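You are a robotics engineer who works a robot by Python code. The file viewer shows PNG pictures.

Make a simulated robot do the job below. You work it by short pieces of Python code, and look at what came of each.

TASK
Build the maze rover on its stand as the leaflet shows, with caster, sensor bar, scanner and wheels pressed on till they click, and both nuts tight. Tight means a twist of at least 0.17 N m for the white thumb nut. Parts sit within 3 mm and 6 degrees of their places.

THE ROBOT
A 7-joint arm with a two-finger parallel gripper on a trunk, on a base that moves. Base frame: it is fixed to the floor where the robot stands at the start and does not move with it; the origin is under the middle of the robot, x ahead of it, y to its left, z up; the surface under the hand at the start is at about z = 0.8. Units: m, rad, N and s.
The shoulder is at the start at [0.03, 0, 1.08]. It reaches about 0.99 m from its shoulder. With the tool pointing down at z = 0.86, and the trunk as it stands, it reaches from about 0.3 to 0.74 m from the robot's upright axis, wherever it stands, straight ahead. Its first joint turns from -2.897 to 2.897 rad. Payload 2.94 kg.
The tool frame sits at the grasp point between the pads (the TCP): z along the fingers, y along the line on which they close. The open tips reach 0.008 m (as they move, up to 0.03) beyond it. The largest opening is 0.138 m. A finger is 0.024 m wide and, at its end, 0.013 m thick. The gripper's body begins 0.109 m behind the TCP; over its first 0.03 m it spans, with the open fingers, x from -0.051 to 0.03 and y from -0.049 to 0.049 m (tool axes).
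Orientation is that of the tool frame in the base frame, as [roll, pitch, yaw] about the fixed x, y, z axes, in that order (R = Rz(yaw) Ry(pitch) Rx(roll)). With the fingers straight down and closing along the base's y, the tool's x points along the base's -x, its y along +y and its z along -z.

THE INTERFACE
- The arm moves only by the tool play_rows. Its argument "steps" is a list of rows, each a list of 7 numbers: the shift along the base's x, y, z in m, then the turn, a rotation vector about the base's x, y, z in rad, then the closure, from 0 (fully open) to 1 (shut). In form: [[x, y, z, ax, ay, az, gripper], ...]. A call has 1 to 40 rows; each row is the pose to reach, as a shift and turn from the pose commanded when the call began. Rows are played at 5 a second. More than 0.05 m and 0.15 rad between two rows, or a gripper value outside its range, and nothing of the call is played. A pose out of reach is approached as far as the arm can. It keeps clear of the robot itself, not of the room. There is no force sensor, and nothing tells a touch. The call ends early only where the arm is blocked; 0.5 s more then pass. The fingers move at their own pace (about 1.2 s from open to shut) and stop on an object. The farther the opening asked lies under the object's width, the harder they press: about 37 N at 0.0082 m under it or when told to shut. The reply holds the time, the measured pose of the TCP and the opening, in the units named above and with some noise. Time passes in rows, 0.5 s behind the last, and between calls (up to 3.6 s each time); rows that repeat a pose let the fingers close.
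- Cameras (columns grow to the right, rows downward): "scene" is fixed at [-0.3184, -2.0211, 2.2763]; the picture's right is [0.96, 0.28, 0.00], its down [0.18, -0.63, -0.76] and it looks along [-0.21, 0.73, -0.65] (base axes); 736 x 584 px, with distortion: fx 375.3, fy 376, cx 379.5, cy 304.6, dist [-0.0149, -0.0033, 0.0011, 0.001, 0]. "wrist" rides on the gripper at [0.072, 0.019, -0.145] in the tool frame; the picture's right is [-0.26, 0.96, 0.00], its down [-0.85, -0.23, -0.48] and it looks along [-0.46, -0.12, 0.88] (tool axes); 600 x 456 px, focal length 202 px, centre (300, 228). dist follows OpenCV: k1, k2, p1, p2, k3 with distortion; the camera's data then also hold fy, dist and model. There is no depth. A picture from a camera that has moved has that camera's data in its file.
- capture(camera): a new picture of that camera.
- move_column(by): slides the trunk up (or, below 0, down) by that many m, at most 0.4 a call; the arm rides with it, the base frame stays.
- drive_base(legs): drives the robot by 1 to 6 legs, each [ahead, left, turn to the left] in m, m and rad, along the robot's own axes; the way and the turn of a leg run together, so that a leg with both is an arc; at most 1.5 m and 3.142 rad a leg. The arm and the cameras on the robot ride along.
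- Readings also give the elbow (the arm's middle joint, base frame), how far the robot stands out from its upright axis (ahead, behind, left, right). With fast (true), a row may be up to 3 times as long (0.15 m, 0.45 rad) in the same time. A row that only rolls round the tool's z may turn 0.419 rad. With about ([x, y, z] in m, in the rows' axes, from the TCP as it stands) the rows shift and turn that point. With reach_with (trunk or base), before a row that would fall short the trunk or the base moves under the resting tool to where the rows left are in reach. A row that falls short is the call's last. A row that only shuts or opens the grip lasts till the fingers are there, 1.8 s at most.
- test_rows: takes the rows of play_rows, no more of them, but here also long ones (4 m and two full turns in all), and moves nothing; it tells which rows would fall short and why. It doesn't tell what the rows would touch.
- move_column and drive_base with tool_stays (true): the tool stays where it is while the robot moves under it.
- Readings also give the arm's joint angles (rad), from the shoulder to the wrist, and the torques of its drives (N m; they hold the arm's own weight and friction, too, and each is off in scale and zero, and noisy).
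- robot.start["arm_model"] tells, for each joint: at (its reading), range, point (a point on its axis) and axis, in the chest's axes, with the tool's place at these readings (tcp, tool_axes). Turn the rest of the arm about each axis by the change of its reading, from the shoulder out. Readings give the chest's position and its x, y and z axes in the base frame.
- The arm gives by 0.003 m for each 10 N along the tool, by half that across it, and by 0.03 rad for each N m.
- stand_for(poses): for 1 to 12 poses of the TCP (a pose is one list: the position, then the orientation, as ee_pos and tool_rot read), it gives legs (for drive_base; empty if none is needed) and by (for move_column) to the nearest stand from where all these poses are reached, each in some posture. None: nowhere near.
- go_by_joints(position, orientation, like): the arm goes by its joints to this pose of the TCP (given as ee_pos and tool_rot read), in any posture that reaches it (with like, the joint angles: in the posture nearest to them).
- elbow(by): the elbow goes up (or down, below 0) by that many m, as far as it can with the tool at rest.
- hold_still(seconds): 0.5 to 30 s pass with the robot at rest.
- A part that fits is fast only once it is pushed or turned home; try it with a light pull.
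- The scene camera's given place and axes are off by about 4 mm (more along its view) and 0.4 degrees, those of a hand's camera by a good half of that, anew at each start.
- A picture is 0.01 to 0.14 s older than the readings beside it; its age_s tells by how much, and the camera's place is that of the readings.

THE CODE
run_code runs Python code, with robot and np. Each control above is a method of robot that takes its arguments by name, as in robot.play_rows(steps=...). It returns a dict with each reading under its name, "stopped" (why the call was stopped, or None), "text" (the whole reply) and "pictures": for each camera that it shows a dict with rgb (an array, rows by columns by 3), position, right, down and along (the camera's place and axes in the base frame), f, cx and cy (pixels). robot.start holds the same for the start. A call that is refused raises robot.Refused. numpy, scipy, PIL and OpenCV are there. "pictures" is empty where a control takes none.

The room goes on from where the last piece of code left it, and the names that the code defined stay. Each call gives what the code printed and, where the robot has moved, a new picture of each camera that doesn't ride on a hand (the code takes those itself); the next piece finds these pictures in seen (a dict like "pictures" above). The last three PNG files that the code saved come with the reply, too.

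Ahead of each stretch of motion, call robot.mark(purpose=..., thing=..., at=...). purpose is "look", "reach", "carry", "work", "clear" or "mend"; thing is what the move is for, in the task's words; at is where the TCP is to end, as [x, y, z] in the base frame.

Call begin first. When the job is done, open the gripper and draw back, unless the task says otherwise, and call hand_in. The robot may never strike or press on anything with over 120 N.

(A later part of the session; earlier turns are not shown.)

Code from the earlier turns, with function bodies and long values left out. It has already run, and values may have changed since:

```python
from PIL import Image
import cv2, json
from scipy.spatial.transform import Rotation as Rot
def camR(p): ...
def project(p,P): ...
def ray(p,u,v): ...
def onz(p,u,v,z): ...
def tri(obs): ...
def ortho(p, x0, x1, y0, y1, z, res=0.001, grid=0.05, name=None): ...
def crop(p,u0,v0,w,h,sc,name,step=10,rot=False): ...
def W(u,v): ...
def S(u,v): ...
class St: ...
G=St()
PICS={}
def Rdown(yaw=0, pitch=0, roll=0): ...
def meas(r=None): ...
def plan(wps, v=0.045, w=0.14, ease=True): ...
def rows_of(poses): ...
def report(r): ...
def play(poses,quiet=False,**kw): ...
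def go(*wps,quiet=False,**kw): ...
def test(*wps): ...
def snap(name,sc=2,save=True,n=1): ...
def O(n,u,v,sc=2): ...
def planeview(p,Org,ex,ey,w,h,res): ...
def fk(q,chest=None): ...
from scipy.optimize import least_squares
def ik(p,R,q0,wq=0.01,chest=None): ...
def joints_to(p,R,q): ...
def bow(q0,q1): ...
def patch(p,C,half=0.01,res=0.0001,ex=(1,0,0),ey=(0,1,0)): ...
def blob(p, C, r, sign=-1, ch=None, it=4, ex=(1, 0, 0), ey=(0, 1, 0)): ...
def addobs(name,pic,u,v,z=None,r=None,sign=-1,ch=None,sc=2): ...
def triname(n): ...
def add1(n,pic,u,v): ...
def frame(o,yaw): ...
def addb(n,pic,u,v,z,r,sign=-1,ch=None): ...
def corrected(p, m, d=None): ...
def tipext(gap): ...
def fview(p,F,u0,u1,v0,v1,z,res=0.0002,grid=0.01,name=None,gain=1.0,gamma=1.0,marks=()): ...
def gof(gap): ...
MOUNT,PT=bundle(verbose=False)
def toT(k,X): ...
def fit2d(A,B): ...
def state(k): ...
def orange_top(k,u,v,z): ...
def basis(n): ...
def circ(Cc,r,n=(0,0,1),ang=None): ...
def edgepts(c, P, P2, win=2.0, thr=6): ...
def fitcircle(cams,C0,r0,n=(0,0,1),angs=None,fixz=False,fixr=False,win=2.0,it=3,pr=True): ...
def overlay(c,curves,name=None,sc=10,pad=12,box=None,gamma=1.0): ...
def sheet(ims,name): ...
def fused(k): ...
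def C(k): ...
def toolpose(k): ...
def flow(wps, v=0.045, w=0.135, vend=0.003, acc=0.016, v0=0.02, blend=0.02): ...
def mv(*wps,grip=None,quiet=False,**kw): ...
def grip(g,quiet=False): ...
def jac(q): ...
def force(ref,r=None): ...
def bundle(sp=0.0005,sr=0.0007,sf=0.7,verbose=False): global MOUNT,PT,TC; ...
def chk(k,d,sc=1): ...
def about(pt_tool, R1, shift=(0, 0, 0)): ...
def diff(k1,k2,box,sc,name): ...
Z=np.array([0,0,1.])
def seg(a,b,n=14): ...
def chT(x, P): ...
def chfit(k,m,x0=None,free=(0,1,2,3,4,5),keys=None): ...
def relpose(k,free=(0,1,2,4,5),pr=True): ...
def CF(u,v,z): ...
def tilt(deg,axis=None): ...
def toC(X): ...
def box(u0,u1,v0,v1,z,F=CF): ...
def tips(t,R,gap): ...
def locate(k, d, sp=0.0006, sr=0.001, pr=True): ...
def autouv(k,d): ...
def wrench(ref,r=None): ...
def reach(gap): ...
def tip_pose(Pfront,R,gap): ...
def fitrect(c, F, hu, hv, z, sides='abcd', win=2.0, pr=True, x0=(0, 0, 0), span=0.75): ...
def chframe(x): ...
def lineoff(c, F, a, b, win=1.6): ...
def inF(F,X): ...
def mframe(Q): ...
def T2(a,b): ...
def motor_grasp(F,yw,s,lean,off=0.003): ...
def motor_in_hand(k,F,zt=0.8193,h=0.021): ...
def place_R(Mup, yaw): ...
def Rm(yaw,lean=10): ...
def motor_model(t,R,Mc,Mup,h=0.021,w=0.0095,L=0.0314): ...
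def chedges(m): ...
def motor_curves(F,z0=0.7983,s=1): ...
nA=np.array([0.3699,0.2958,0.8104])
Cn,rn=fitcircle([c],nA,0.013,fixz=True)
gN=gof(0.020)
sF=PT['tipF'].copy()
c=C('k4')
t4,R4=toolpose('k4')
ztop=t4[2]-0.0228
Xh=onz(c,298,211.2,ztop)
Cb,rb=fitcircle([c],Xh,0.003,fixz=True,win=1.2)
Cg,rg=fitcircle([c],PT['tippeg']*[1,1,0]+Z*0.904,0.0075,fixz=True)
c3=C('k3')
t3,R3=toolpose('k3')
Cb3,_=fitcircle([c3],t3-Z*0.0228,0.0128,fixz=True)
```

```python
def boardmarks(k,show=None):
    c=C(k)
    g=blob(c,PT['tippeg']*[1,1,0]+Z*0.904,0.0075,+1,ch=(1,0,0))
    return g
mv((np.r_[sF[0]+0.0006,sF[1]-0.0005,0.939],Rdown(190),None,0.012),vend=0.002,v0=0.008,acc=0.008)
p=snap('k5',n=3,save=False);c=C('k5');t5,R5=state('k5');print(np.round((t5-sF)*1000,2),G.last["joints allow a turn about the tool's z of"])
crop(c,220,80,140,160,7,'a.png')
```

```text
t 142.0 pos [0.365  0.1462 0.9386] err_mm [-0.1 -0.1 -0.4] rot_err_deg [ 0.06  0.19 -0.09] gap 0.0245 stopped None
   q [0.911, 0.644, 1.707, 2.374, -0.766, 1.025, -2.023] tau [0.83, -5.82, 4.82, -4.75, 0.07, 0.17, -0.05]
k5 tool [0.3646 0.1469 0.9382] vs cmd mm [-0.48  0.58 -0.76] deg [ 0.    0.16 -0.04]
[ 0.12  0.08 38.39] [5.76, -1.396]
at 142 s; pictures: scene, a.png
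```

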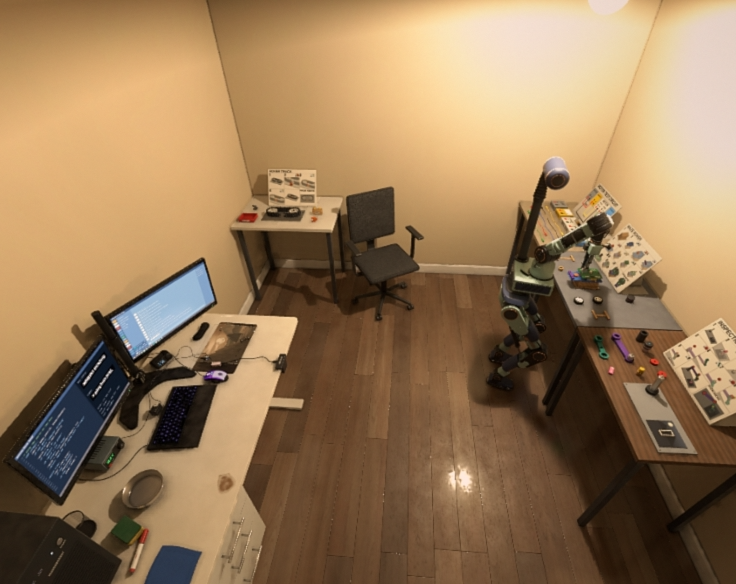

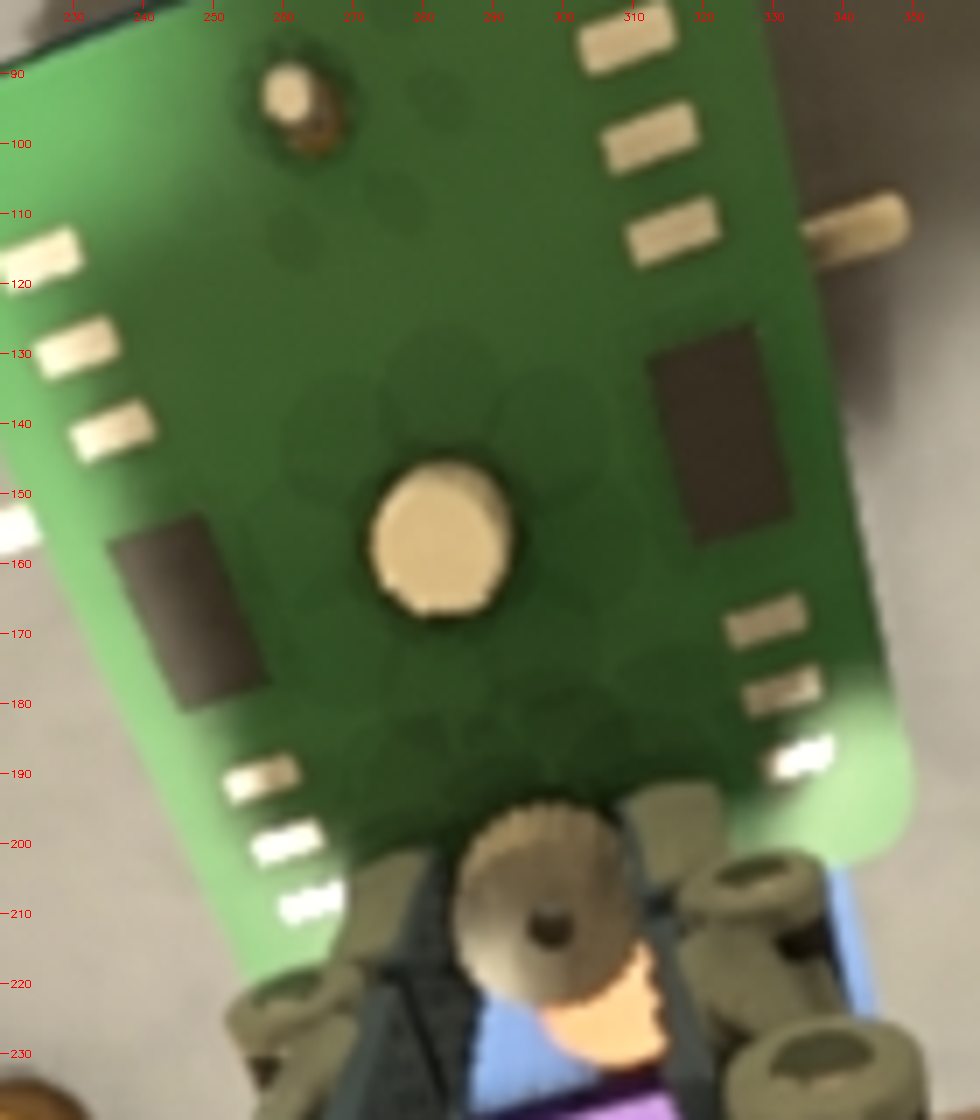

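```python
def marks(k):
    c=C(k);out={}
    out['R']=blob(c,PT['tipR']*[1,1,0]+Z*0.900,0.0022,+1,ch=(1,0,0))
    out['F']=blob(c,PT['tipF']*[1,1,0]+Z*0.900,0.0022,+1,ch=(1,0,0))
    out['peg']=blob(c,PT['tippeg']*[1,1,0]+Z*0.904,0.0072,+1,ch=(1,0,0))
    return {n:np.round(toC(x)*1000,2)[:2] for n,x in out.items()}
for k in('k0','k4','k5'): print(k,marks(k))
print('tool',np.round(toC(t5)*1000,2))
fview(c,CF,-0.125,0.015,-0.06,0.06,0.888,res=0.00015,name='a.png')
# LED-like pads
for k in ('k0','k4','k5'):
    cc=C(k);P=[]
    for u in(-0.0975,-0.0875,-0.0775,-0.0295,-0.0195,-0.0095):
        for v in(-0.039,0.040):
            P.append(np.round(toC(blob(cc,CF(u,v,0.888),0.003,+1,ch=(1,0,0)))*1000,1)[:2])
    print(k,np.array(P).reshape(6,4))
```

```text
k0 {'R': array([-5.81,  2.92]), 'F': array([-101.51,    0.28]), 'peg': array([-53.23,   2.26])}
k4 {'R': array([-4.77,  0.73]), 'F': array([-104.66,   -3.3 ]), 'peg': array([-5.275e+01,  3.000e-02])}
k5 {'R': array([-5.45,  0.47]), 'F': array([-94.  ,  -1.25]), 'peg': array([-5.368e+01, -2.000e-02])}
tool [-1.0143e+02  7.8000e-01  9.3824e+02]
k0 [[-92.8 -40.4 -97.8  39.3]
 [-88.2 -37.5 -88.2  40.9]
 [-78.3 -36.6 -78.8  38.9]
 [-22.  -34.2 -30.1  37.5]
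 [-16.4 -40.  -20.1  37.5]
 [-15.9 -40.6 -10.   37.3]]
k4 [[-99.4 -39.9 -97.4  37.6]
 [-87.6 -38.2 -87.4  37.7]
 [-77.  -36.8 -77.5  38. ]
 [-29.2 -36.6 -29.4  38.2]
 [-19.2 -36.8 -19.4  38. ]
 [ -9.3 -36.6  -9.5  38.2]]
k5 [[-98.8 -38.3 -98.7  38. ]
 [-89.  -39.  -88.7  38.1]
 [-78.4 -37.4 -78.5  39.7]
 [-30.2 -37.1 -30.4  38.4]
 [-20.2 -37.3 -20.4  38.1]
 [-10.1 -37.2 -10.3  37.9]]
at 142 s; pictures: a.png
```

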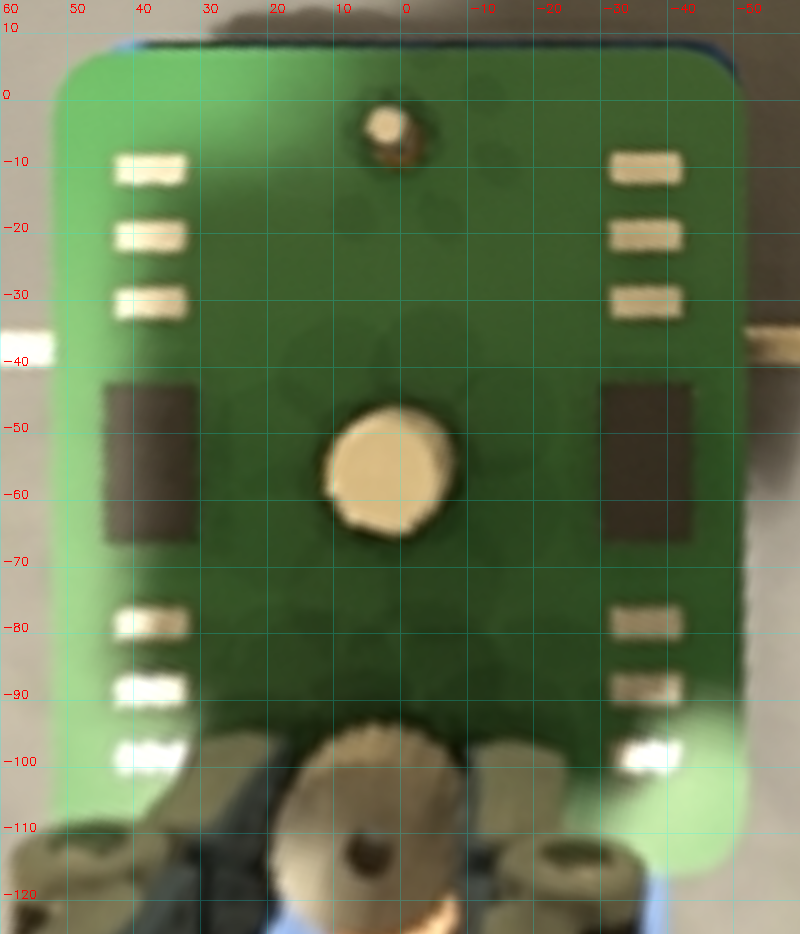

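```python
REF=G.last;REF5=G.last
pN=G.p.copy()
mv((np.r_[pN[0],pN[1]-0.0002,0.9310],G.R,None,0.003),vend=0.0015,v0=0.003)
print('F',force(REF),wrench(REF))
p=snap('k6',n=3,save=False);c=C('k6');t6,R6=state('k6');print(np.round((t6-sF)*1000,2))
crop(c,260,170,80,70,12,'a.png')
```

```text
t 143.0 pos [0.3647 0.1469 0.9314] err_mm [-0.4  0.8  0.4] rot_err_deg [ 0.08  0.07 -0.2 ] gap 0.0245 stopped None
   q [0.895, 0.644, 1.681, 2.384, -0.782, 1.005, -2.014] tau [0.43, -6.09, 4.37, -4.7, 0.01, -0.04, 0.02]
F [ 0.5  0.7 -2.1] [ 1.68  2.87 -3.65 -0.63  0.28 -0.07]
k6 tool [0.3646 0.1472 0.9313] vs cmd mm [-0.5   1.06  0.28] deg [ 0.09  0.06 -0.12]
[ 0.1   0.36 31.43]
at 143 s; pictures: scene, a.png
```

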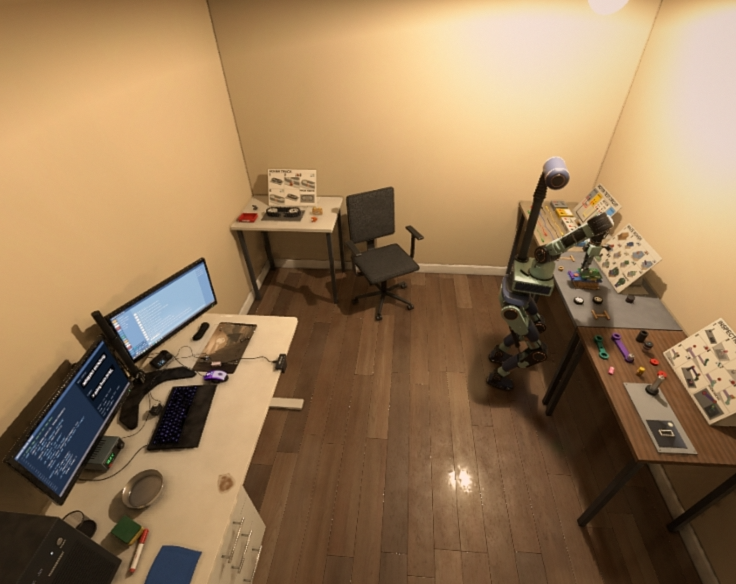

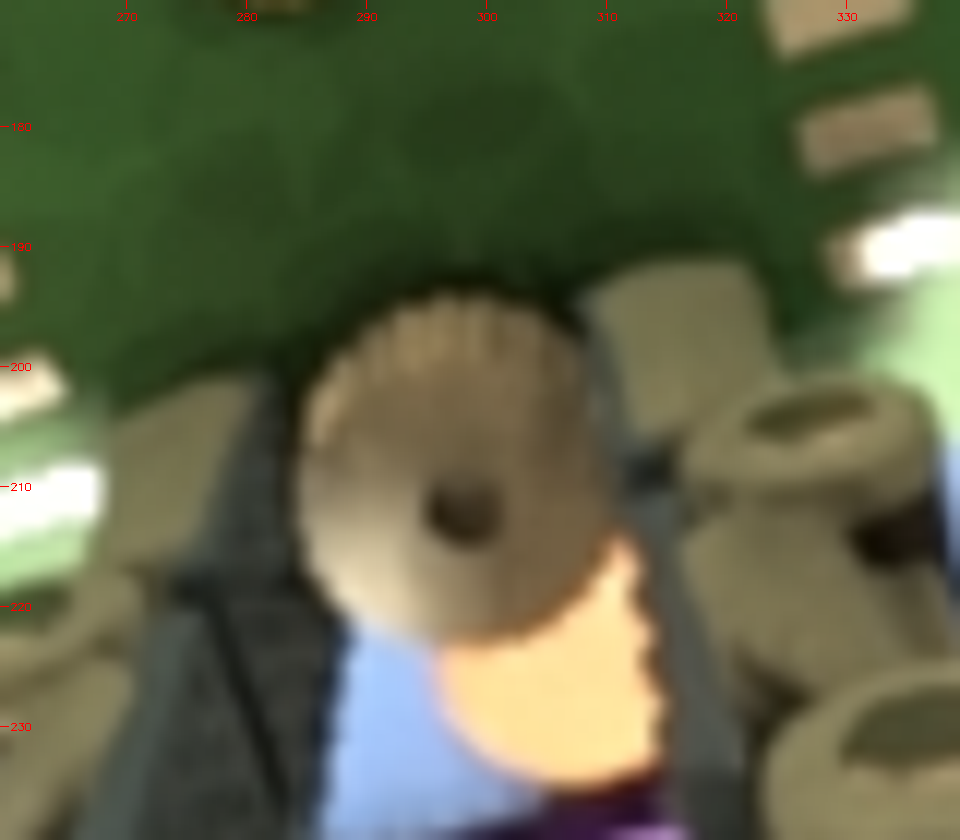

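```python
mv((np.r_[pN[0],pN[1]-0.0002,0.9262],G.R,None,0.002),vend=0.0015,v0=0.002)
print('F',force(REF),wrench(REF))
p=snap('k7',n=3,save=False);c=C('k7');t7,R7=state('k7');print(np.round((t7-sF)*1000,2))
crop(c,260,170,80,70,12,'a.png')
```

```text
t 143.8 pos [0.3635 0.1479 0.9266] err_mm [-1.6  1.8  0.4] rot_err_deg [ 0.19  0.09 -0.2 ] gap 0.0245 stopped None
   q [0.883, 0.644, 1.662, 2.391, -0.792, 0.99, -2.005] tau [-0.01, -6.35, 4.51, -5.09, 0.0, 0.0, 0.03]
F [ 0.5  0.6 -0.5] [ 2.83  5.23 -3.75 -1.32  0.57 -0.08]
k7 tool [0.3639 0.1468 0.9263] vs cmd mm [-1.23  0.73  0.1 ] deg [ 0.15  0.08 -0.08]
[-0.63  0.03 26.45]
at 144 s; pictures: scene, a.png
```

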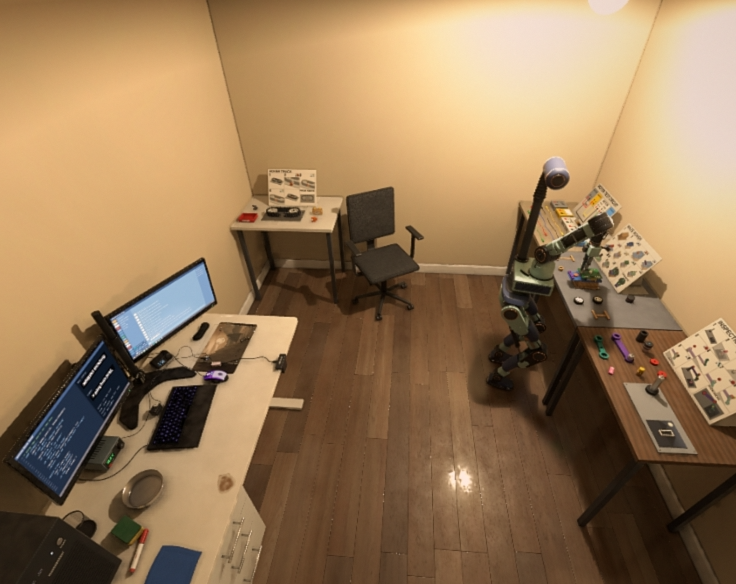

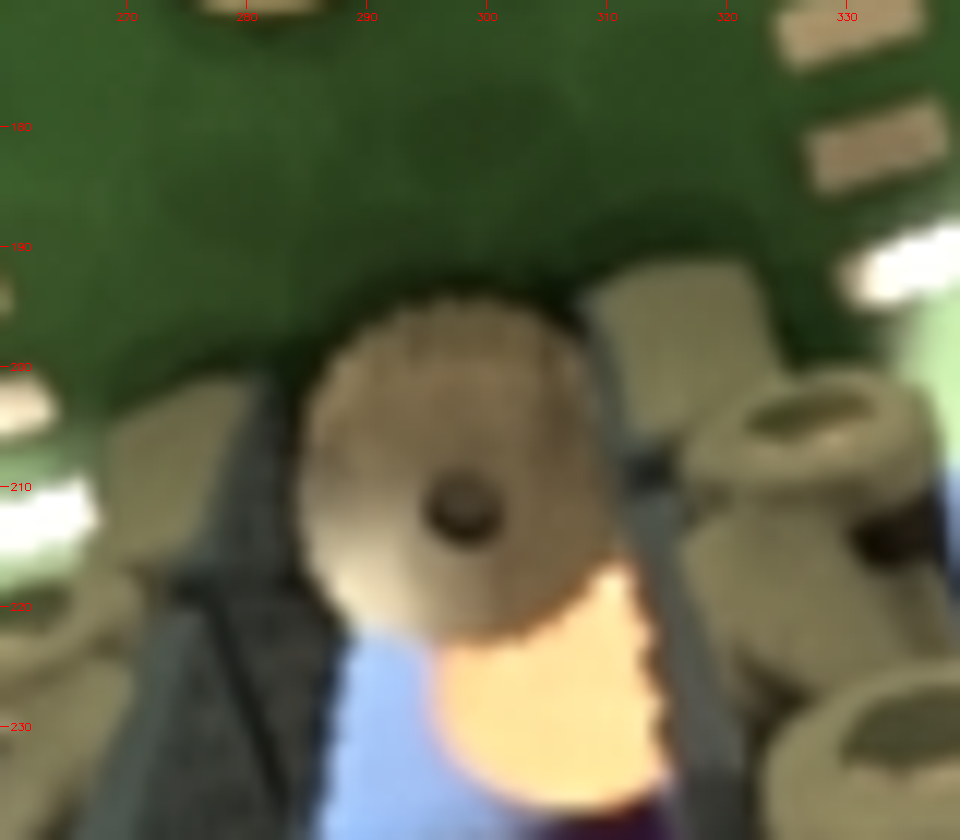

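```python
REF=G.last
mv((np.r_[pN[0]+0.0003,pN[1]-0.0003,0.9225],G.R,None,0.002),vend=0.0015,v0=0.002)
print('F',force(REF),wrench(REF))
p=snap('k8',n=3,save=False);c=C('k8');t8,R8=state('k8');print(np.round((t8-sF)*1000,2))
crop(c,260,170,80,70,12,'a.png')
# does a fast roll row with a small axial shift pass?
for dz in (0,-0.0001,-0.0005):
    try:
        print(robot.test_rows(steps=[[0,0,dz*(i+1),0,0,-0.4*(i+1),G.g] for i in range(3)])['text'])
    except Exception as e: print('ref',e)
```

```text
t 144.4 pos [0.3635 0.1479 0.9265] err_mm [-1.9  1.9  4. ] rot_err_deg [ 0.08  0.07 -0.09] gap 0.0245 stopped None
   q [0.88, 0.644, 1.658, 2.389, -0.792, 0.99, -2.005] tau [-0.17, -5.35, 3.04, -3.15, 0.04, -0.36, 0.03]
F [  0.2   1.3 -10.3] [ 0.04  0.54 -9.87  0.23 -0.01  0.  ]
k8 tool [0.3639 0.1468 0.9262] vs cmd mm [-1.54  0.85  3.73] deg [ 0.09  0.05 -0.01]
[-0.64  0.05 26.37]
every row is in reach
every row is in reach
every row is in reach
at 144 s; pictures: scene, a.png
```

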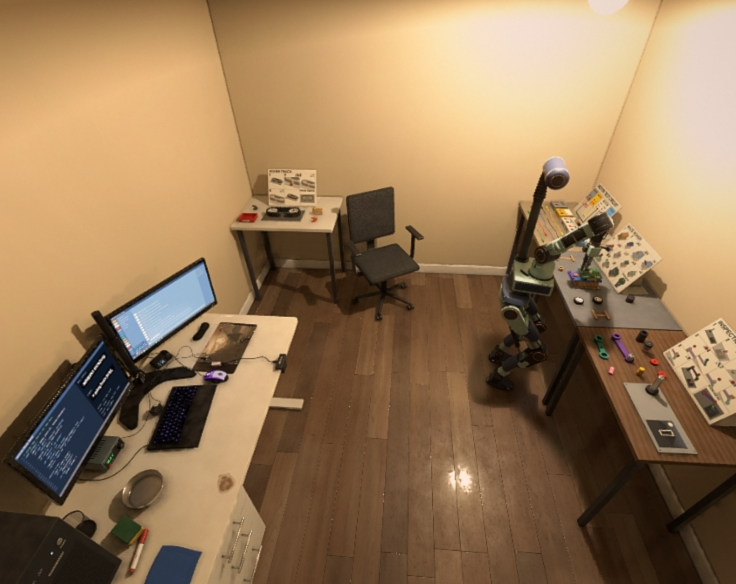

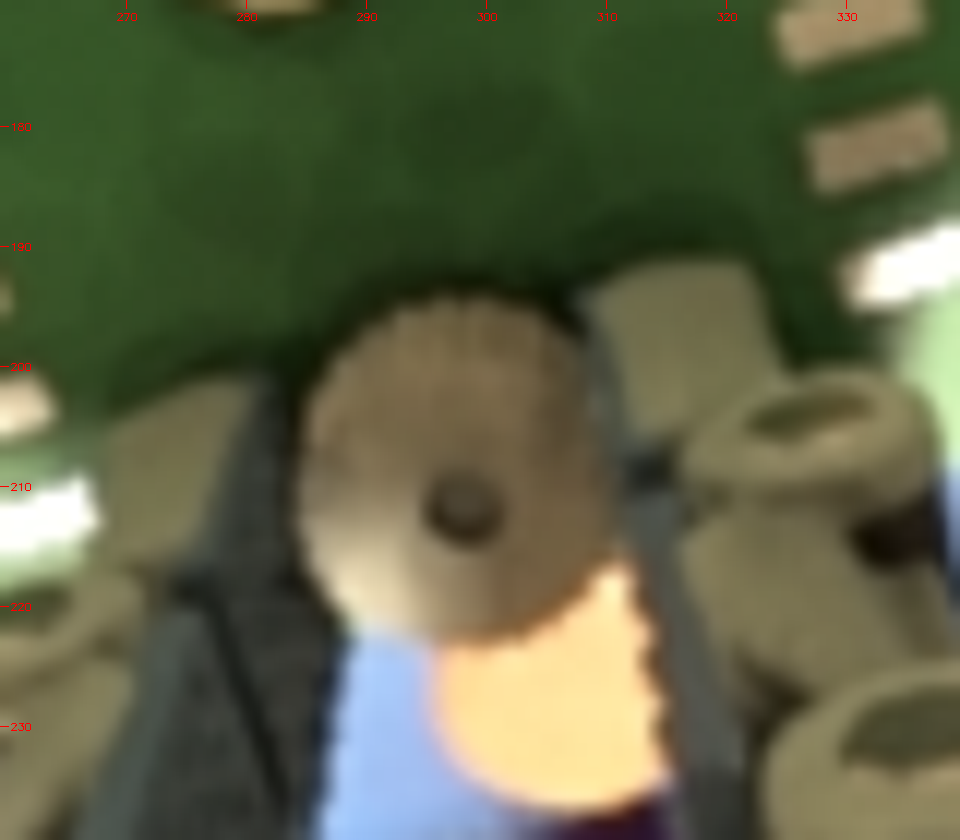

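```python
YAW=190.0
def screw(deg,p=None,g=None,step=22.0,ease=True,quiet=False):
    # roll about the vertical tool axis by deg (clockwise from above >0); an optional small shift goes into the first, short row
    global YAW
    s=np.sign(deg);rem=abs(deg);A=[]
    first=min(8.0,rem);A.append(first);rem-=first
    last=min(8.0,rem) if ease else 0;rem-=last
    n=int(np.ceil(rem/step))
    if n: A+=[rem/n]*n
    if last: A.append(last)
    pp=G.p.copy() if p is None else np.array(p,float);gg=G.g if g is None else g
    ys=YAW-s*np.cumsum(A)
    r=play([(pp,Rdown(y),gg) for y in ys],quiet=quiet);YAW=float(ys[-1]);return r
robot.mark(purpose='work',thing='white thumb nut',at=[float(sF[0]),float(sF[1]),0.9234])
pS=np.array([0.3644,0.1468,0.9232])
r=screw(150,p=pS)
print(r["joints allow a turn about the tool's z of"],r['elbow'],wrench(REF))
p=snap('k9',n=3,save=False);c=C('k9');t9,R9=state('k9');print(np.round((t9-sF)*1000,2))
crop(c,200,120,200,150,5,'a.png')
```

```text
t 146.6 pos [0.3644 0.148  0.9243] err_mm [0.  1.2 1.1] rot_err_deg [ 0.12 -0.2   0.31] gap 0.0245 stopped None
   q [0.649, 0.084, 1.192, 2.393, -0.12, 0.719, -0.072] tau [0.29, -2.49, 0.67, -3.9, 0.24, -0.04, -0.03]
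[3.142, -4.014] [0.151, 0.0016, 1.4394] [ 17.66   3.22 -21.05  -0.56   4.97   0.05]
k9 tool [0.3644 0.1474 0.9243] vs cmd mm [0.03 0.59 1.13] deg [ 0.06 -0.17  0.31]
[-0.07  0.6  24.48]
at 147 s; pictures: scene, a.png
```

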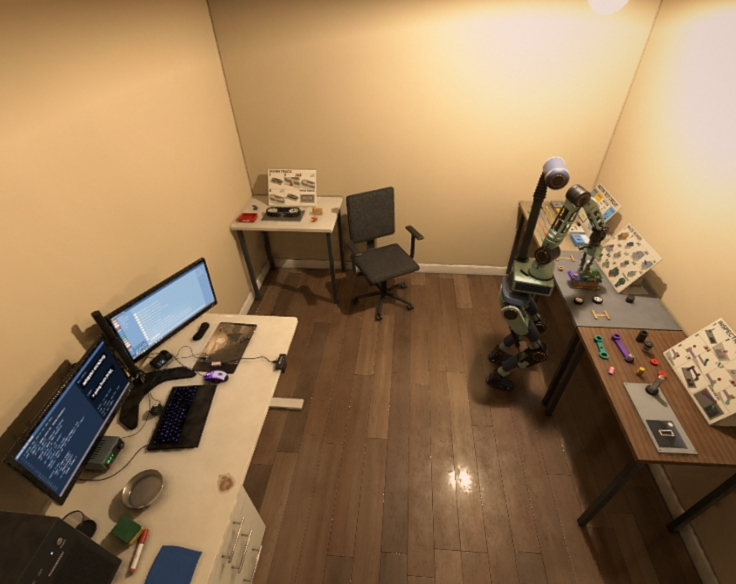

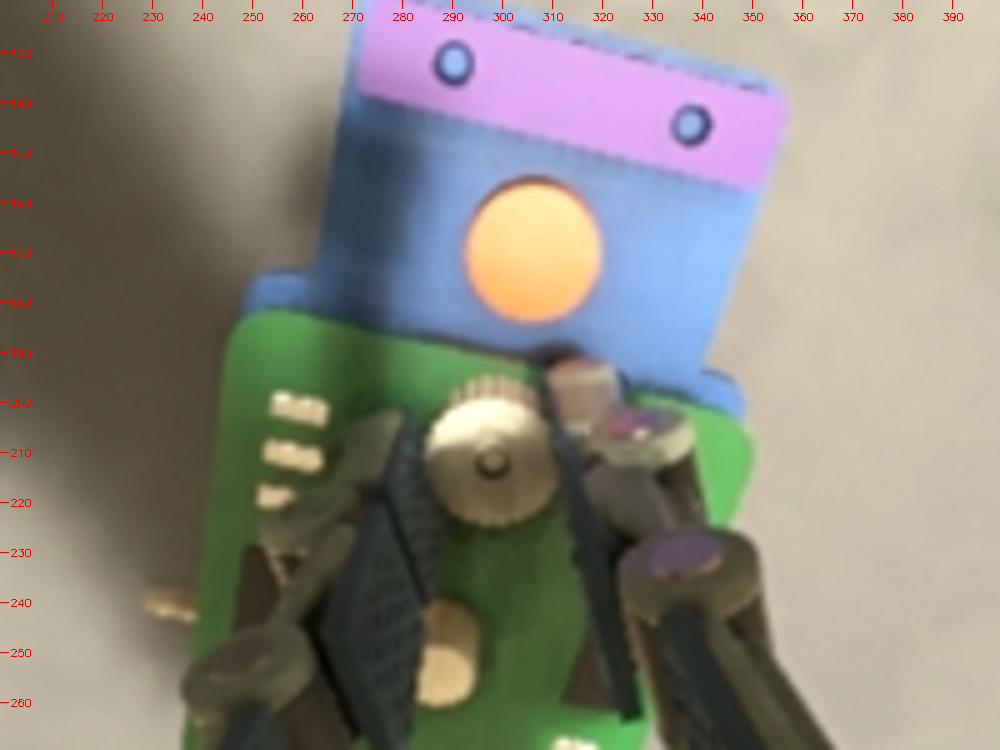

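```python
def tau7(n=1):
    r=robot.capture(camera='wrist');return r
r=screw(60,step=15)
print(r["joints allow a turn about the tool's z of"])
p=snap('k10',n=3,save=False);c=C('k10');t10,R10=state('k10');print(np.round((t10-sF)*1000,2))
crop(c,200,120,200,150,5,'a.png')
rr=robot.capture(camera='wrist');print(rr.keys(),rr['text'])
```

```text
t 148.0 pos [0.3645 0.1481 0.9242] err_mm [0.1 1.3 1. ] rot_err_deg [-0.05  0.14  0.2 ] gap 0.0245 stopped None
   q [0.478, 0.066, 1.012, 2.391, -0.087, 0.719, 0.942] tau [0.33, -3.3, 0.4, -4.94, 0.21, -0.4, 0.03]
[2.094, -5.061]
k10 tool [0.3645 0.1474 0.9251] vs cmd mm [0.07 0.56 1.89] deg [-0.03  0.04  0.25]
[-0.03  0.57 25.23]
dict_keys(['stopped', 'text', 'taken', 'pictures']) taken
at 148 s; pictures: scene, a.png
```

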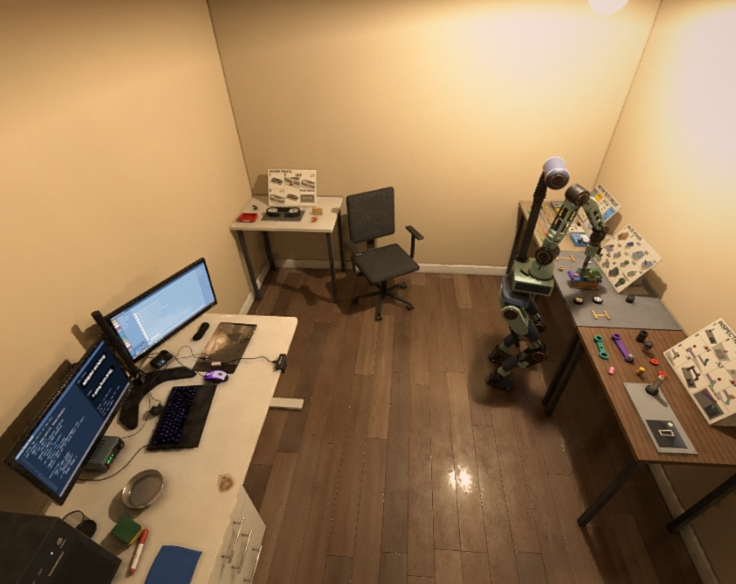

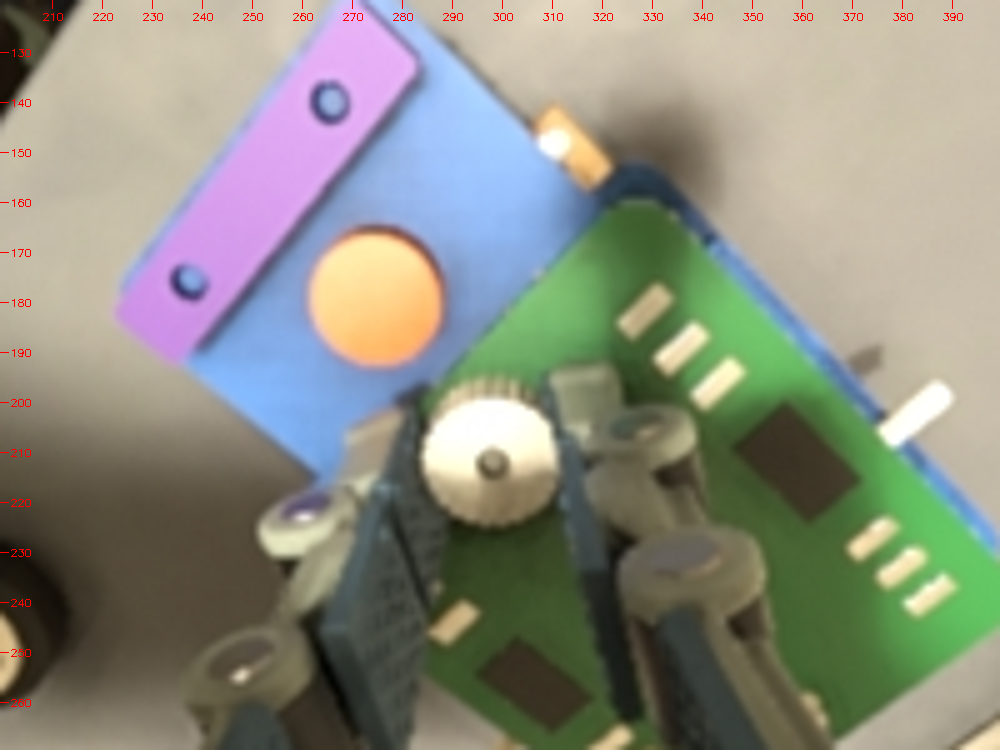

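```python
def tight(r): return r['joint torques'][6]
r=screw(55,step=20)
print(r["joints allow a turn about the tool's z of"])
if tight(r)<0.15:
    r=screw(50,step=18)
    print(r["joints allow a turn about the tool's z of"])
p=snap('k11',n=3,save=False);c=C('k11');t11,R11=state('k11');print(np.round((t11-sF)*1000,2))
crop(c,200,120,200,150,5,'a.png')
```

```text
t 149.3 pos [0.3645 0.1481 0.924 ] err_mm [0.1 1.3 0.8] rot_err_deg [-0.15  0.11  0.31] gap 0.0245 stopped None
   q [0.363, 0.058, 0.894, 2.391, -0.072, 0.719, 1.887] tau [-0.23, -3.84, 0.65, -4.61, 0.31, -0.51, 0.03]
[1.047, -5.934]
t 150.5 pos [0.3644 0.148  0.9239] err_mm [0.  1.2 0.7] rot_err_deg [0.02 0.03 0.12] gap 0.0245 stopped None
   q [0.283, 0.051, 0.808, 2.393, -0.056, 0.716, 2.747] tau [0.17, -4.35, 0.13, -4.72, 0.1, -0.32, 0.0]
[0.175, -6.283]
k11 tool [0.3642 0.1471 0.9242] vs cmd mm [-0.25  0.33  0.95] deg [-0.03 -0.01  0.14]
[-0.35  0.34 24.3 ]
at 151 s; pictures: scene, a.png
```

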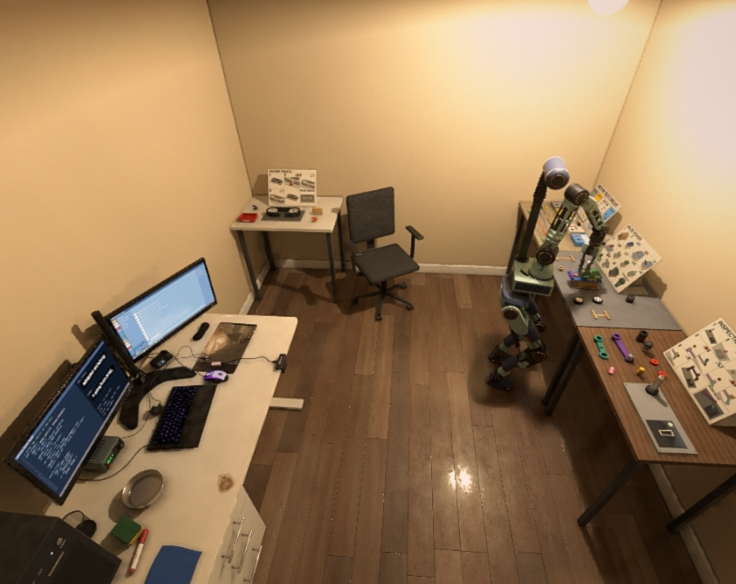

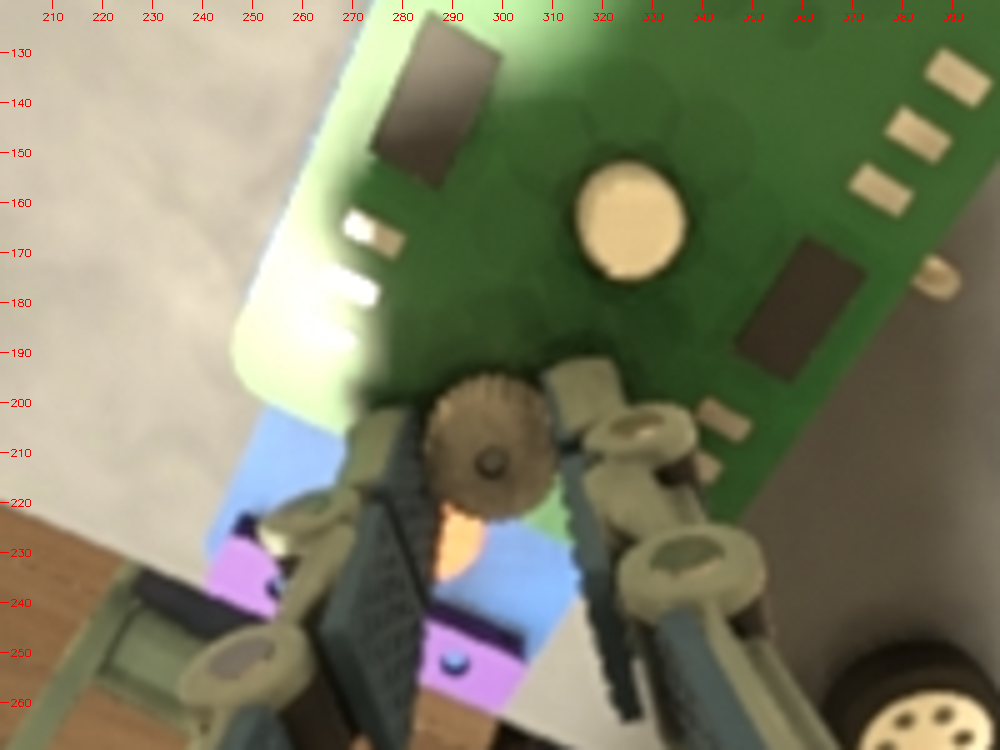

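```python
def regrip(back,pxy,z,g):
    r=grip(gof(0.033),quiet=True)
    r=screw(-back,p=np.r_[pxy,z],quiet=False)
    r=grip(g);return r
pxy=np.array([0.3644,0.1471])
r=regrip(290,pxy,0.9240,gN)
print(r["joints allow a turn about the tool's z of"])
p=snap('k12',n=2,save=False);state('k12')
tot=0
for k,a in enumerate((100,95,95)):
    r=screw(a,p=np.r_[pxy,0.9232] if k==0 else None,step=21);tot+=a
    if tight(r)>0.13: break
print('turned',tot)
p=snap('k13',n=3,save=False);c=C('k13');t13,R13=state('k13');print(np.round((t13-sF)*1000,2))
crop(c,200,120,200,150,5,'a.png')
```

```text
t 154.5 pos [0.3629 0.1478 0.9244] err_mm [-1.5  0.7  0.4] rot_err_deg [-0.1   0.2   0.39] gap 0.0329 stopped None
   q [0.878, 0.469, 1.585, 2.389, -0.632, 0.869, -1.737] tau [0.14, -5.1, 3.34, -5.12, 0.11, 0.06, 0.02]
t 155.6 pos [0.3636 0.1479 0.9234] err_mm [-0.8  0.8 -0.6] rot_err_deg [-0.14  0.27 -0.24] gap 0.0248 stopped None
   q [0.88, 0.466, 1.583, 2.391, -0.628, 0.869, -1.73] tau [0.46, -4.7, 3.55, -5.44, 0.01, -0.04, -0.03]
[5.236, -1.745]
k12 tool [0.3628 0.148  0.9231] vs cmd mm [-1.58  0.87 -0.92] deg [-0.17  0.27 -0.2 ]
t 157.2 pos [0.3635 0.1475 0.9222] err_mm [-0.9  0.4 -1. ] rot_err_deg [0.37 0.12 0.01] gap 0.0248 stopped None
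   q [0.691, 0.106, 1.239, 2.395, -0.147, 0.716, -0.478] tau [0.56, -3.39, 1.31, -5.18, 0.24, 0.01, 0.04]
t 158.7 pos [0.365  0.1477 0.9227] err_mm [ 0.6  0.6 -0.5] rot_err_deg [-0.12 -0.39 -0.06] gap 0.0248 stopped None
   q [0.436, 0.061, 0.97, 2.398, -0.086, 0.707, 1.122] tau [-0.55, -3.84, 1.08, -5.76, 0.63, -0.05, 0.04]
t 160.4 pos [0.3631 0.1476 0.923 ] err_mm [-1.3  0.5 -0.2] rot_err_deg [-0.43 -0.02 -0.11] gap 0.0248 stopped None
   q [0.269, 0.058, 0.803, 2.393, -0.073, 0.716, 2.772] tau [0.34, -4.95, 0.63, -6.06, 0.57, -0.29, -0.09]
turned 290
k13 tool [0.3632 0.1473 0.923 ] vs cmd mm [-1.19  0.18 -0.15] deg [-0.43  0.01 -0.11]
[-1.29  0.49 23.2 ]
at 160 s; pictures: scene, a.png
```

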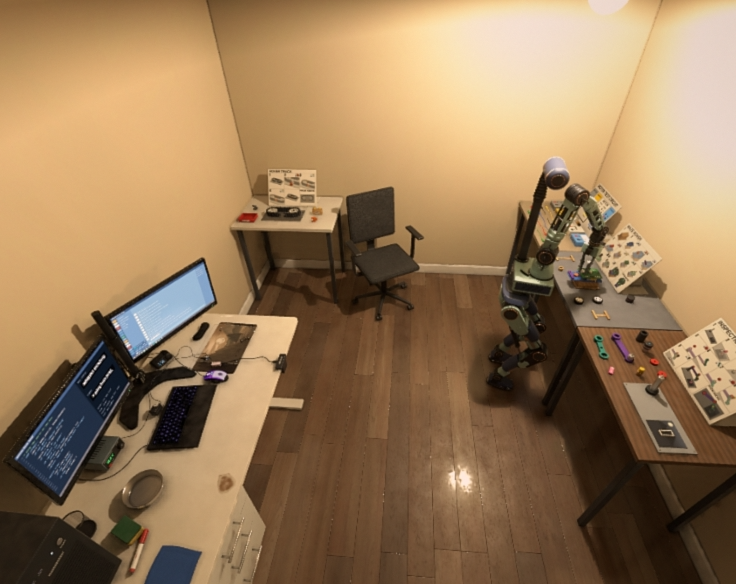

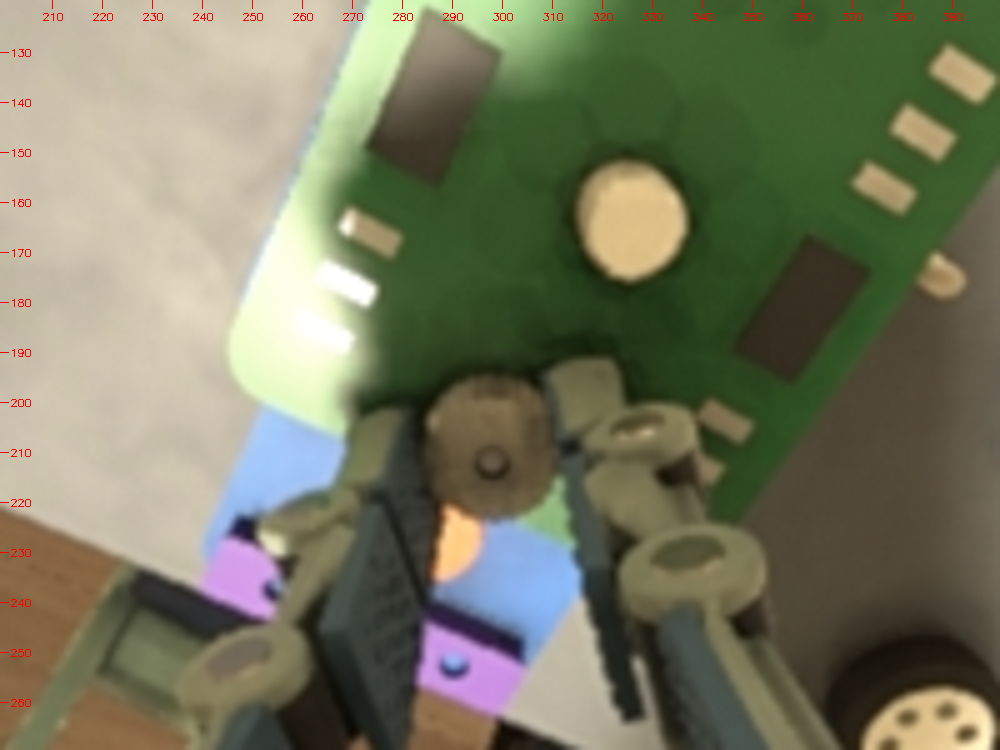

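```python
ims=[]
for k in('k8','k9','k10','k11','k12','k13'):
    a=PICS[k]['rgb'][190:230,278:318].astype(float);a=np.clip((a/255)**0.8*255*(1.3 if k in('k8','k11','k13') else 1),0,255).astype(np.uint8)
    ims.append(np.array(Image.fromarray(a).resize((440,440),Image.BICUBIC)))
Image.fromarray(np.vstack([np.hstack(ims[:3]),np.hstack(ims[3:])])).save('a.png')
diff('k11','k13',(220,110,200,160),5,'b.png')
```

```text
at 160 s; pictures: a.png, b.png
```

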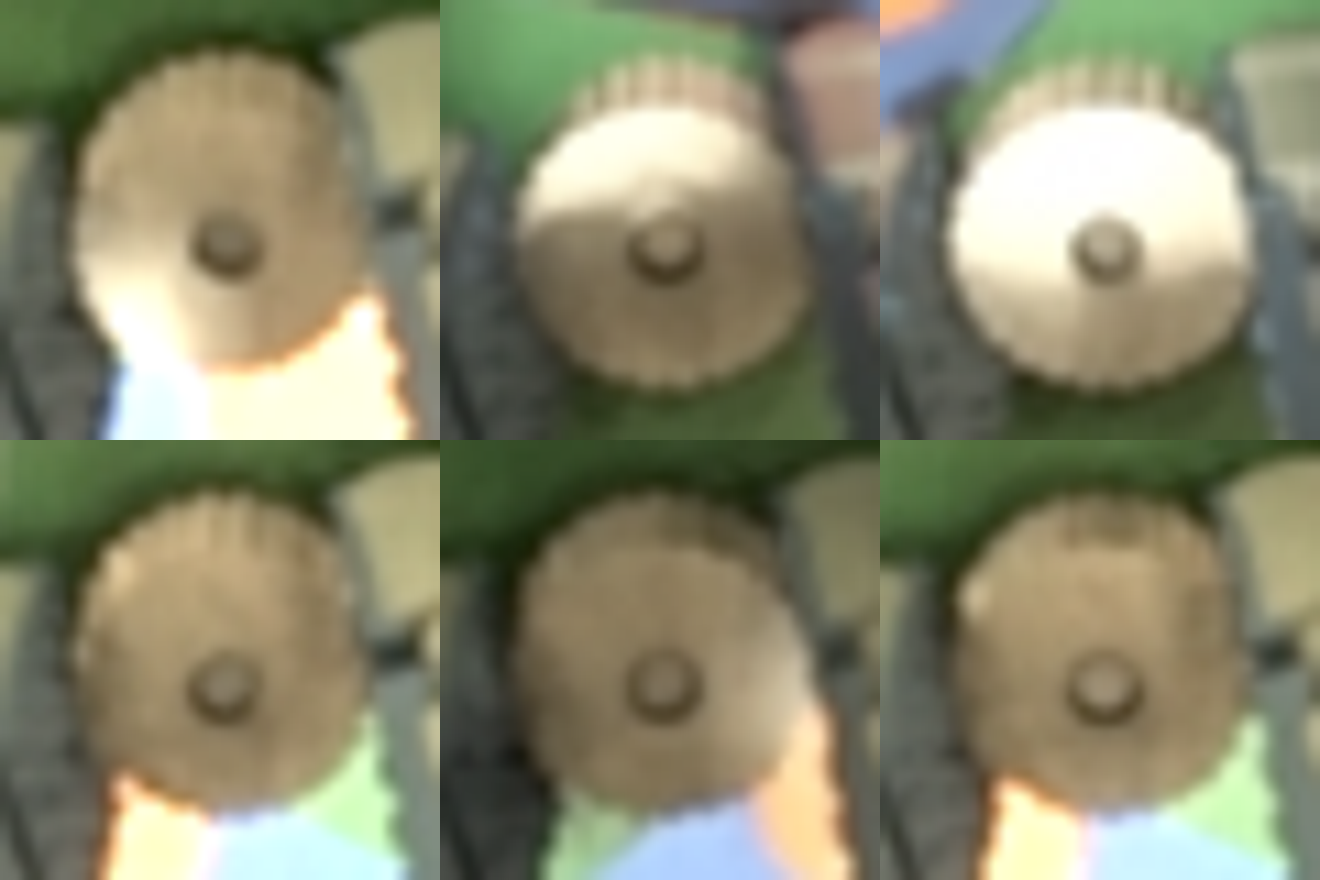

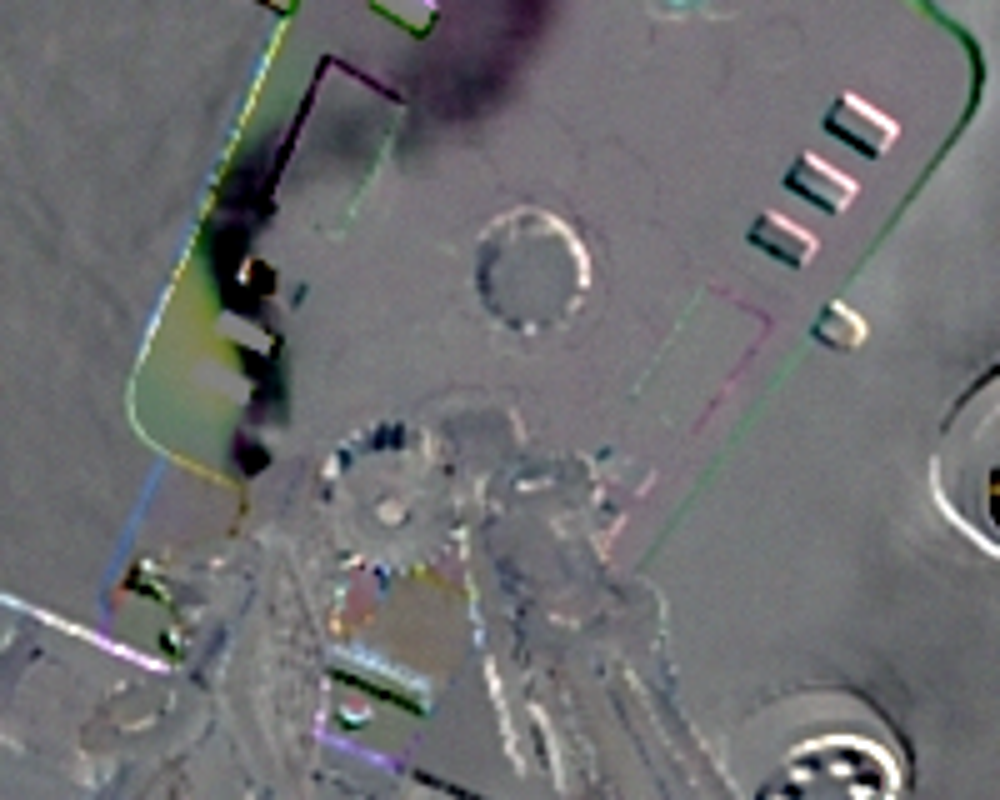

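```python
def seg(a,b,n=8): return np.linspace(a,b,n)
def board_edges():
    E={}
    hu,hv=0.062,0.052
    E['oL']=seg([-0.048,hv,0],[0.048,hv,0],30);E['oR']=seg([-0.048,-hv,0],[0.048,-hv,0],30)
    E['oB']=seg([hu,-0.038,0],[hu,0.038,0],20);E['oF']=seg([-hu,-0.038,0],[-hu,0.038,0],20)
    for s in(-1,1):
        for j,u in enumerate((-.0442,-.0342,-.0242,.0242,.0342,.0442)):
            for t in(-1,1):
                E['p%d%d%da'%(s,j,t)]=seg([u+t*0.00235,s*0.0377-0.0035,0.0002],[u+t*0.00235,s*0.0377+0.0035,0.0002],4)
                E['p%d%d%db'%(s,j,t)]=seg([u-0.001,s*0.0377+t*0.0054,0.0002],[u+0.001,s*0.0377+t*0.0054,0.0002],3)
        for t in(-1,1):
            E['c%d%da'%(s,t)]=seg([t*0.012,s*0.037-0.005,0.0002],[t*0.012,s*0.037+0.005,0.0002],5)
            E['c%d%db'%(s,t)]=seg([-0.01,s*0.037+t*0.007,0.0002],[0.01,s*0.037+t*0.007,0.0002],8)
    return E
BE=board_edges();RU=Rot.from_euler('z',12,degrees=True)
def bT(x,P): return CF(-0.0540,0.0005,0.888)+RU.apply(x[:3]+Rot.from_rotvec(x[3:6]).apply(np.array(P)))
def fingermask(c,uv):
    # pixels covered by the fingers / nut (rough)
    poly=np.array([(264,198),(283,190),(328,186),(346,205),(362,225),(420,330),(190,345),(228,245)],np.int32)
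    return np.array([cv2.pointPolygonTest(poly,(float(a),float(b)),False)>=0 for a,b in uv])
def boardfit(k,x0=None,free=(0,1,2,3,4,5),mask=fingermask):
    c=C(k);x=np.zeros(6) if x0 is None else x0.copy();free=list(free)
    for it in range(4):
        E={}
        for n,P in BE.items():
            e=edgepts(c,bT(x,P),None,[2,1.6,1.2,1.0][it],10);ok=e[2]&~mask(c,project(c,bT(x,P)));E[n]=(e[0],e[1],ok)
        def f(y):
            z=x.copy();z[free]=y
            return np.concatenate([(((project(c,bT(z,BE[n]))-E[n][0])*E[n][1]).sum(1))[E[n][2]] for n in BE]+[y*1])
        s=least_squares(f,x[free],loss='soft_l1',f_scale=0.12,x_scale=0.001);x[free]=s.x
    return x,np.median(abs(s.fun)),len(s.fun)
for k in('k5','k6','k7','k8','k9','k10','k11','k12','k13'):
    x,e,n=boardfit(k);t,R=toolpose(k)
    o=bT(x,[0,0,0]);nz=bT(x,[0,0,1])-o
    print(k,np.round(x[:3]*1000,2),np.round(np.degrees(x[3:]),2),'e',round(e,2),n,'tcp above board',round((t-o)@nz*1000,2),' at tipF z',round(bT(x,[-0.048,0,0])[2],4))
```

```text
k5 [-0.38 -0.23 -0.28] [-0.34 -0.67  0.02] e 0.21 278 tcp above board 51.07  at tipF z 0.8872
k6 [-0.25  0.5  -0.37] [-0.19 -0.49 -0.02] e 0.21 274 tcp above board 44.05  at tipF z 0.8872
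k7 [-0.97  0.09 -0.61] [-0.04 -0.5  -0.1 ] e 0.19 272 tcp above board 39.32  at tipF z 0.887
k8 [-0.98  0.13 -0.67] [-0.17 -0.45 -0.04] e 0.19 272 tcp above board 39.27  at tipF z 0.8869
k9 [-4.16  1.09  2.32] [-4.89  7.77 -2.09] e 0.09 35 tcp above board 27.63  at tipF z 0.8967
k10 [-1.45 -0.21  3.03] [ 0.76  2.01 -0.38] e 0.2 138 tcp above board 32.4  at tipF z 0.8927
k11 [-0.43 -0.26 -1.04] [ 0.46  0.12 -0.23] e 0.19 237 tcp above board 37.09  at tipF z 0.8871
k12 [-1.08  1.01 -1.08] [-0.15  0.09 -0.27] e 0.15 259 tcp above board 36.08  at tipF z 0.887
k13 [-0.91  0.01 -0.37] [ 0.08 -0.08 -0.47] e 0.2 246 tcp above board 35.48  at tipF z 0.8876
at 160 s; pictures: none, as the robot has not moved
```

```python
pxy=np.array([0.3644,0.1472])
r=regrip(280,pxy,0.9240,gN)
p=snap('k14',n=2,save=False);state('k14')
tot=0
for k,a in enumerate((100,90,90)):
    r=screw(a,p=np.r_[pxy,0.9218] if k==0 else None,step=21);tot+=a
    if tight(r)>0.13: break
print('turned',tot)
p=snap('k15',n=3,save=False);c=C('k15');t15,R15=state('k15');print(np.round((t15-sF)*1000,2))
crop(c,200,120,200,150,5,'a.png')
```

```text
t 164.1 pos [0.3643 0.1484 0.9249] err_mm [-0.1  1.2  0.9] rot_err_deg [0.2  0.22 0.42] gap 0.0332 stopped None
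   q [0.885, 0.347, 1.538, 2.389, -0.485, 0.803, -1.709] tau [0.06, -3.87, 2.48, -5.54, -0.03, 0.12, -0.01]
t 164.6 pos [0.364  0.1477 0.9248] err_mm [-0.4  0.5  0.8] rot_err_deg [ 0.09  0.27 -0.04] gap 0.0244 stopped None
   q [0.885, 0.346, 1.536, 2.389, -0.483, 0.805, -1.703] tau [0.49, -3.69, 3.62, -6.31, 0.23, -0.48, 0.01]
k14 tool [0.3637 0.1477 0.925 ] vs cmd mm [-0.75  0.53  0.98] deg [ 0.03  0.27 -0.02]
t 166.2 pos [0.3644 0.148  0.9232] err_mm [0.  0.8 1.4] rot_err_deg [ 0.24 -0.06  0.04] gap 0.0244 stopped None
   q [0.595, 0.082, 1.133, 2.393, -0.108, 0.714, -0.34] tau [-0.19, -3.15, 1.07, -3.91, 0.35, -0.16, -0.03]
t 167.7 pos [0.3644 0.1477 0.9225] err_mm [0.  0.5 0.7] rot_err_deg [-0.27 -0.44 -0.21] gap 0.0244 stopped None
   q [0.384, 0.056, 0.92, 2.396, -0.082, 0.71, 1.211] tau [-0.7, -3.9, 1.32, -4.38, 0.61, 0.13, 0.06]
t 169.2 pos [0.3637 0.1462 0.9237] err_mm [-0.7 -1.   1.9] rot_err_deg [-0.24  0.06 -0.05] gap 0.0244 stopped None
   q [0.232, 0.052, 0.759, 2.393, -0.059, 0.714, 2.756] tau [-0.53, -4.09, 0.72, -5.1, 0.37, -0.43, -0.01]
turned 280
k15 tool [0.3639 0.1463 0.9236] vs cmd mm [-0.55 -0.88  1.83] deg [-0.21 -0.02 -0.12]
[-0.65 -0.47 23.78]
at 169 s; pictures: scene, a.png
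```

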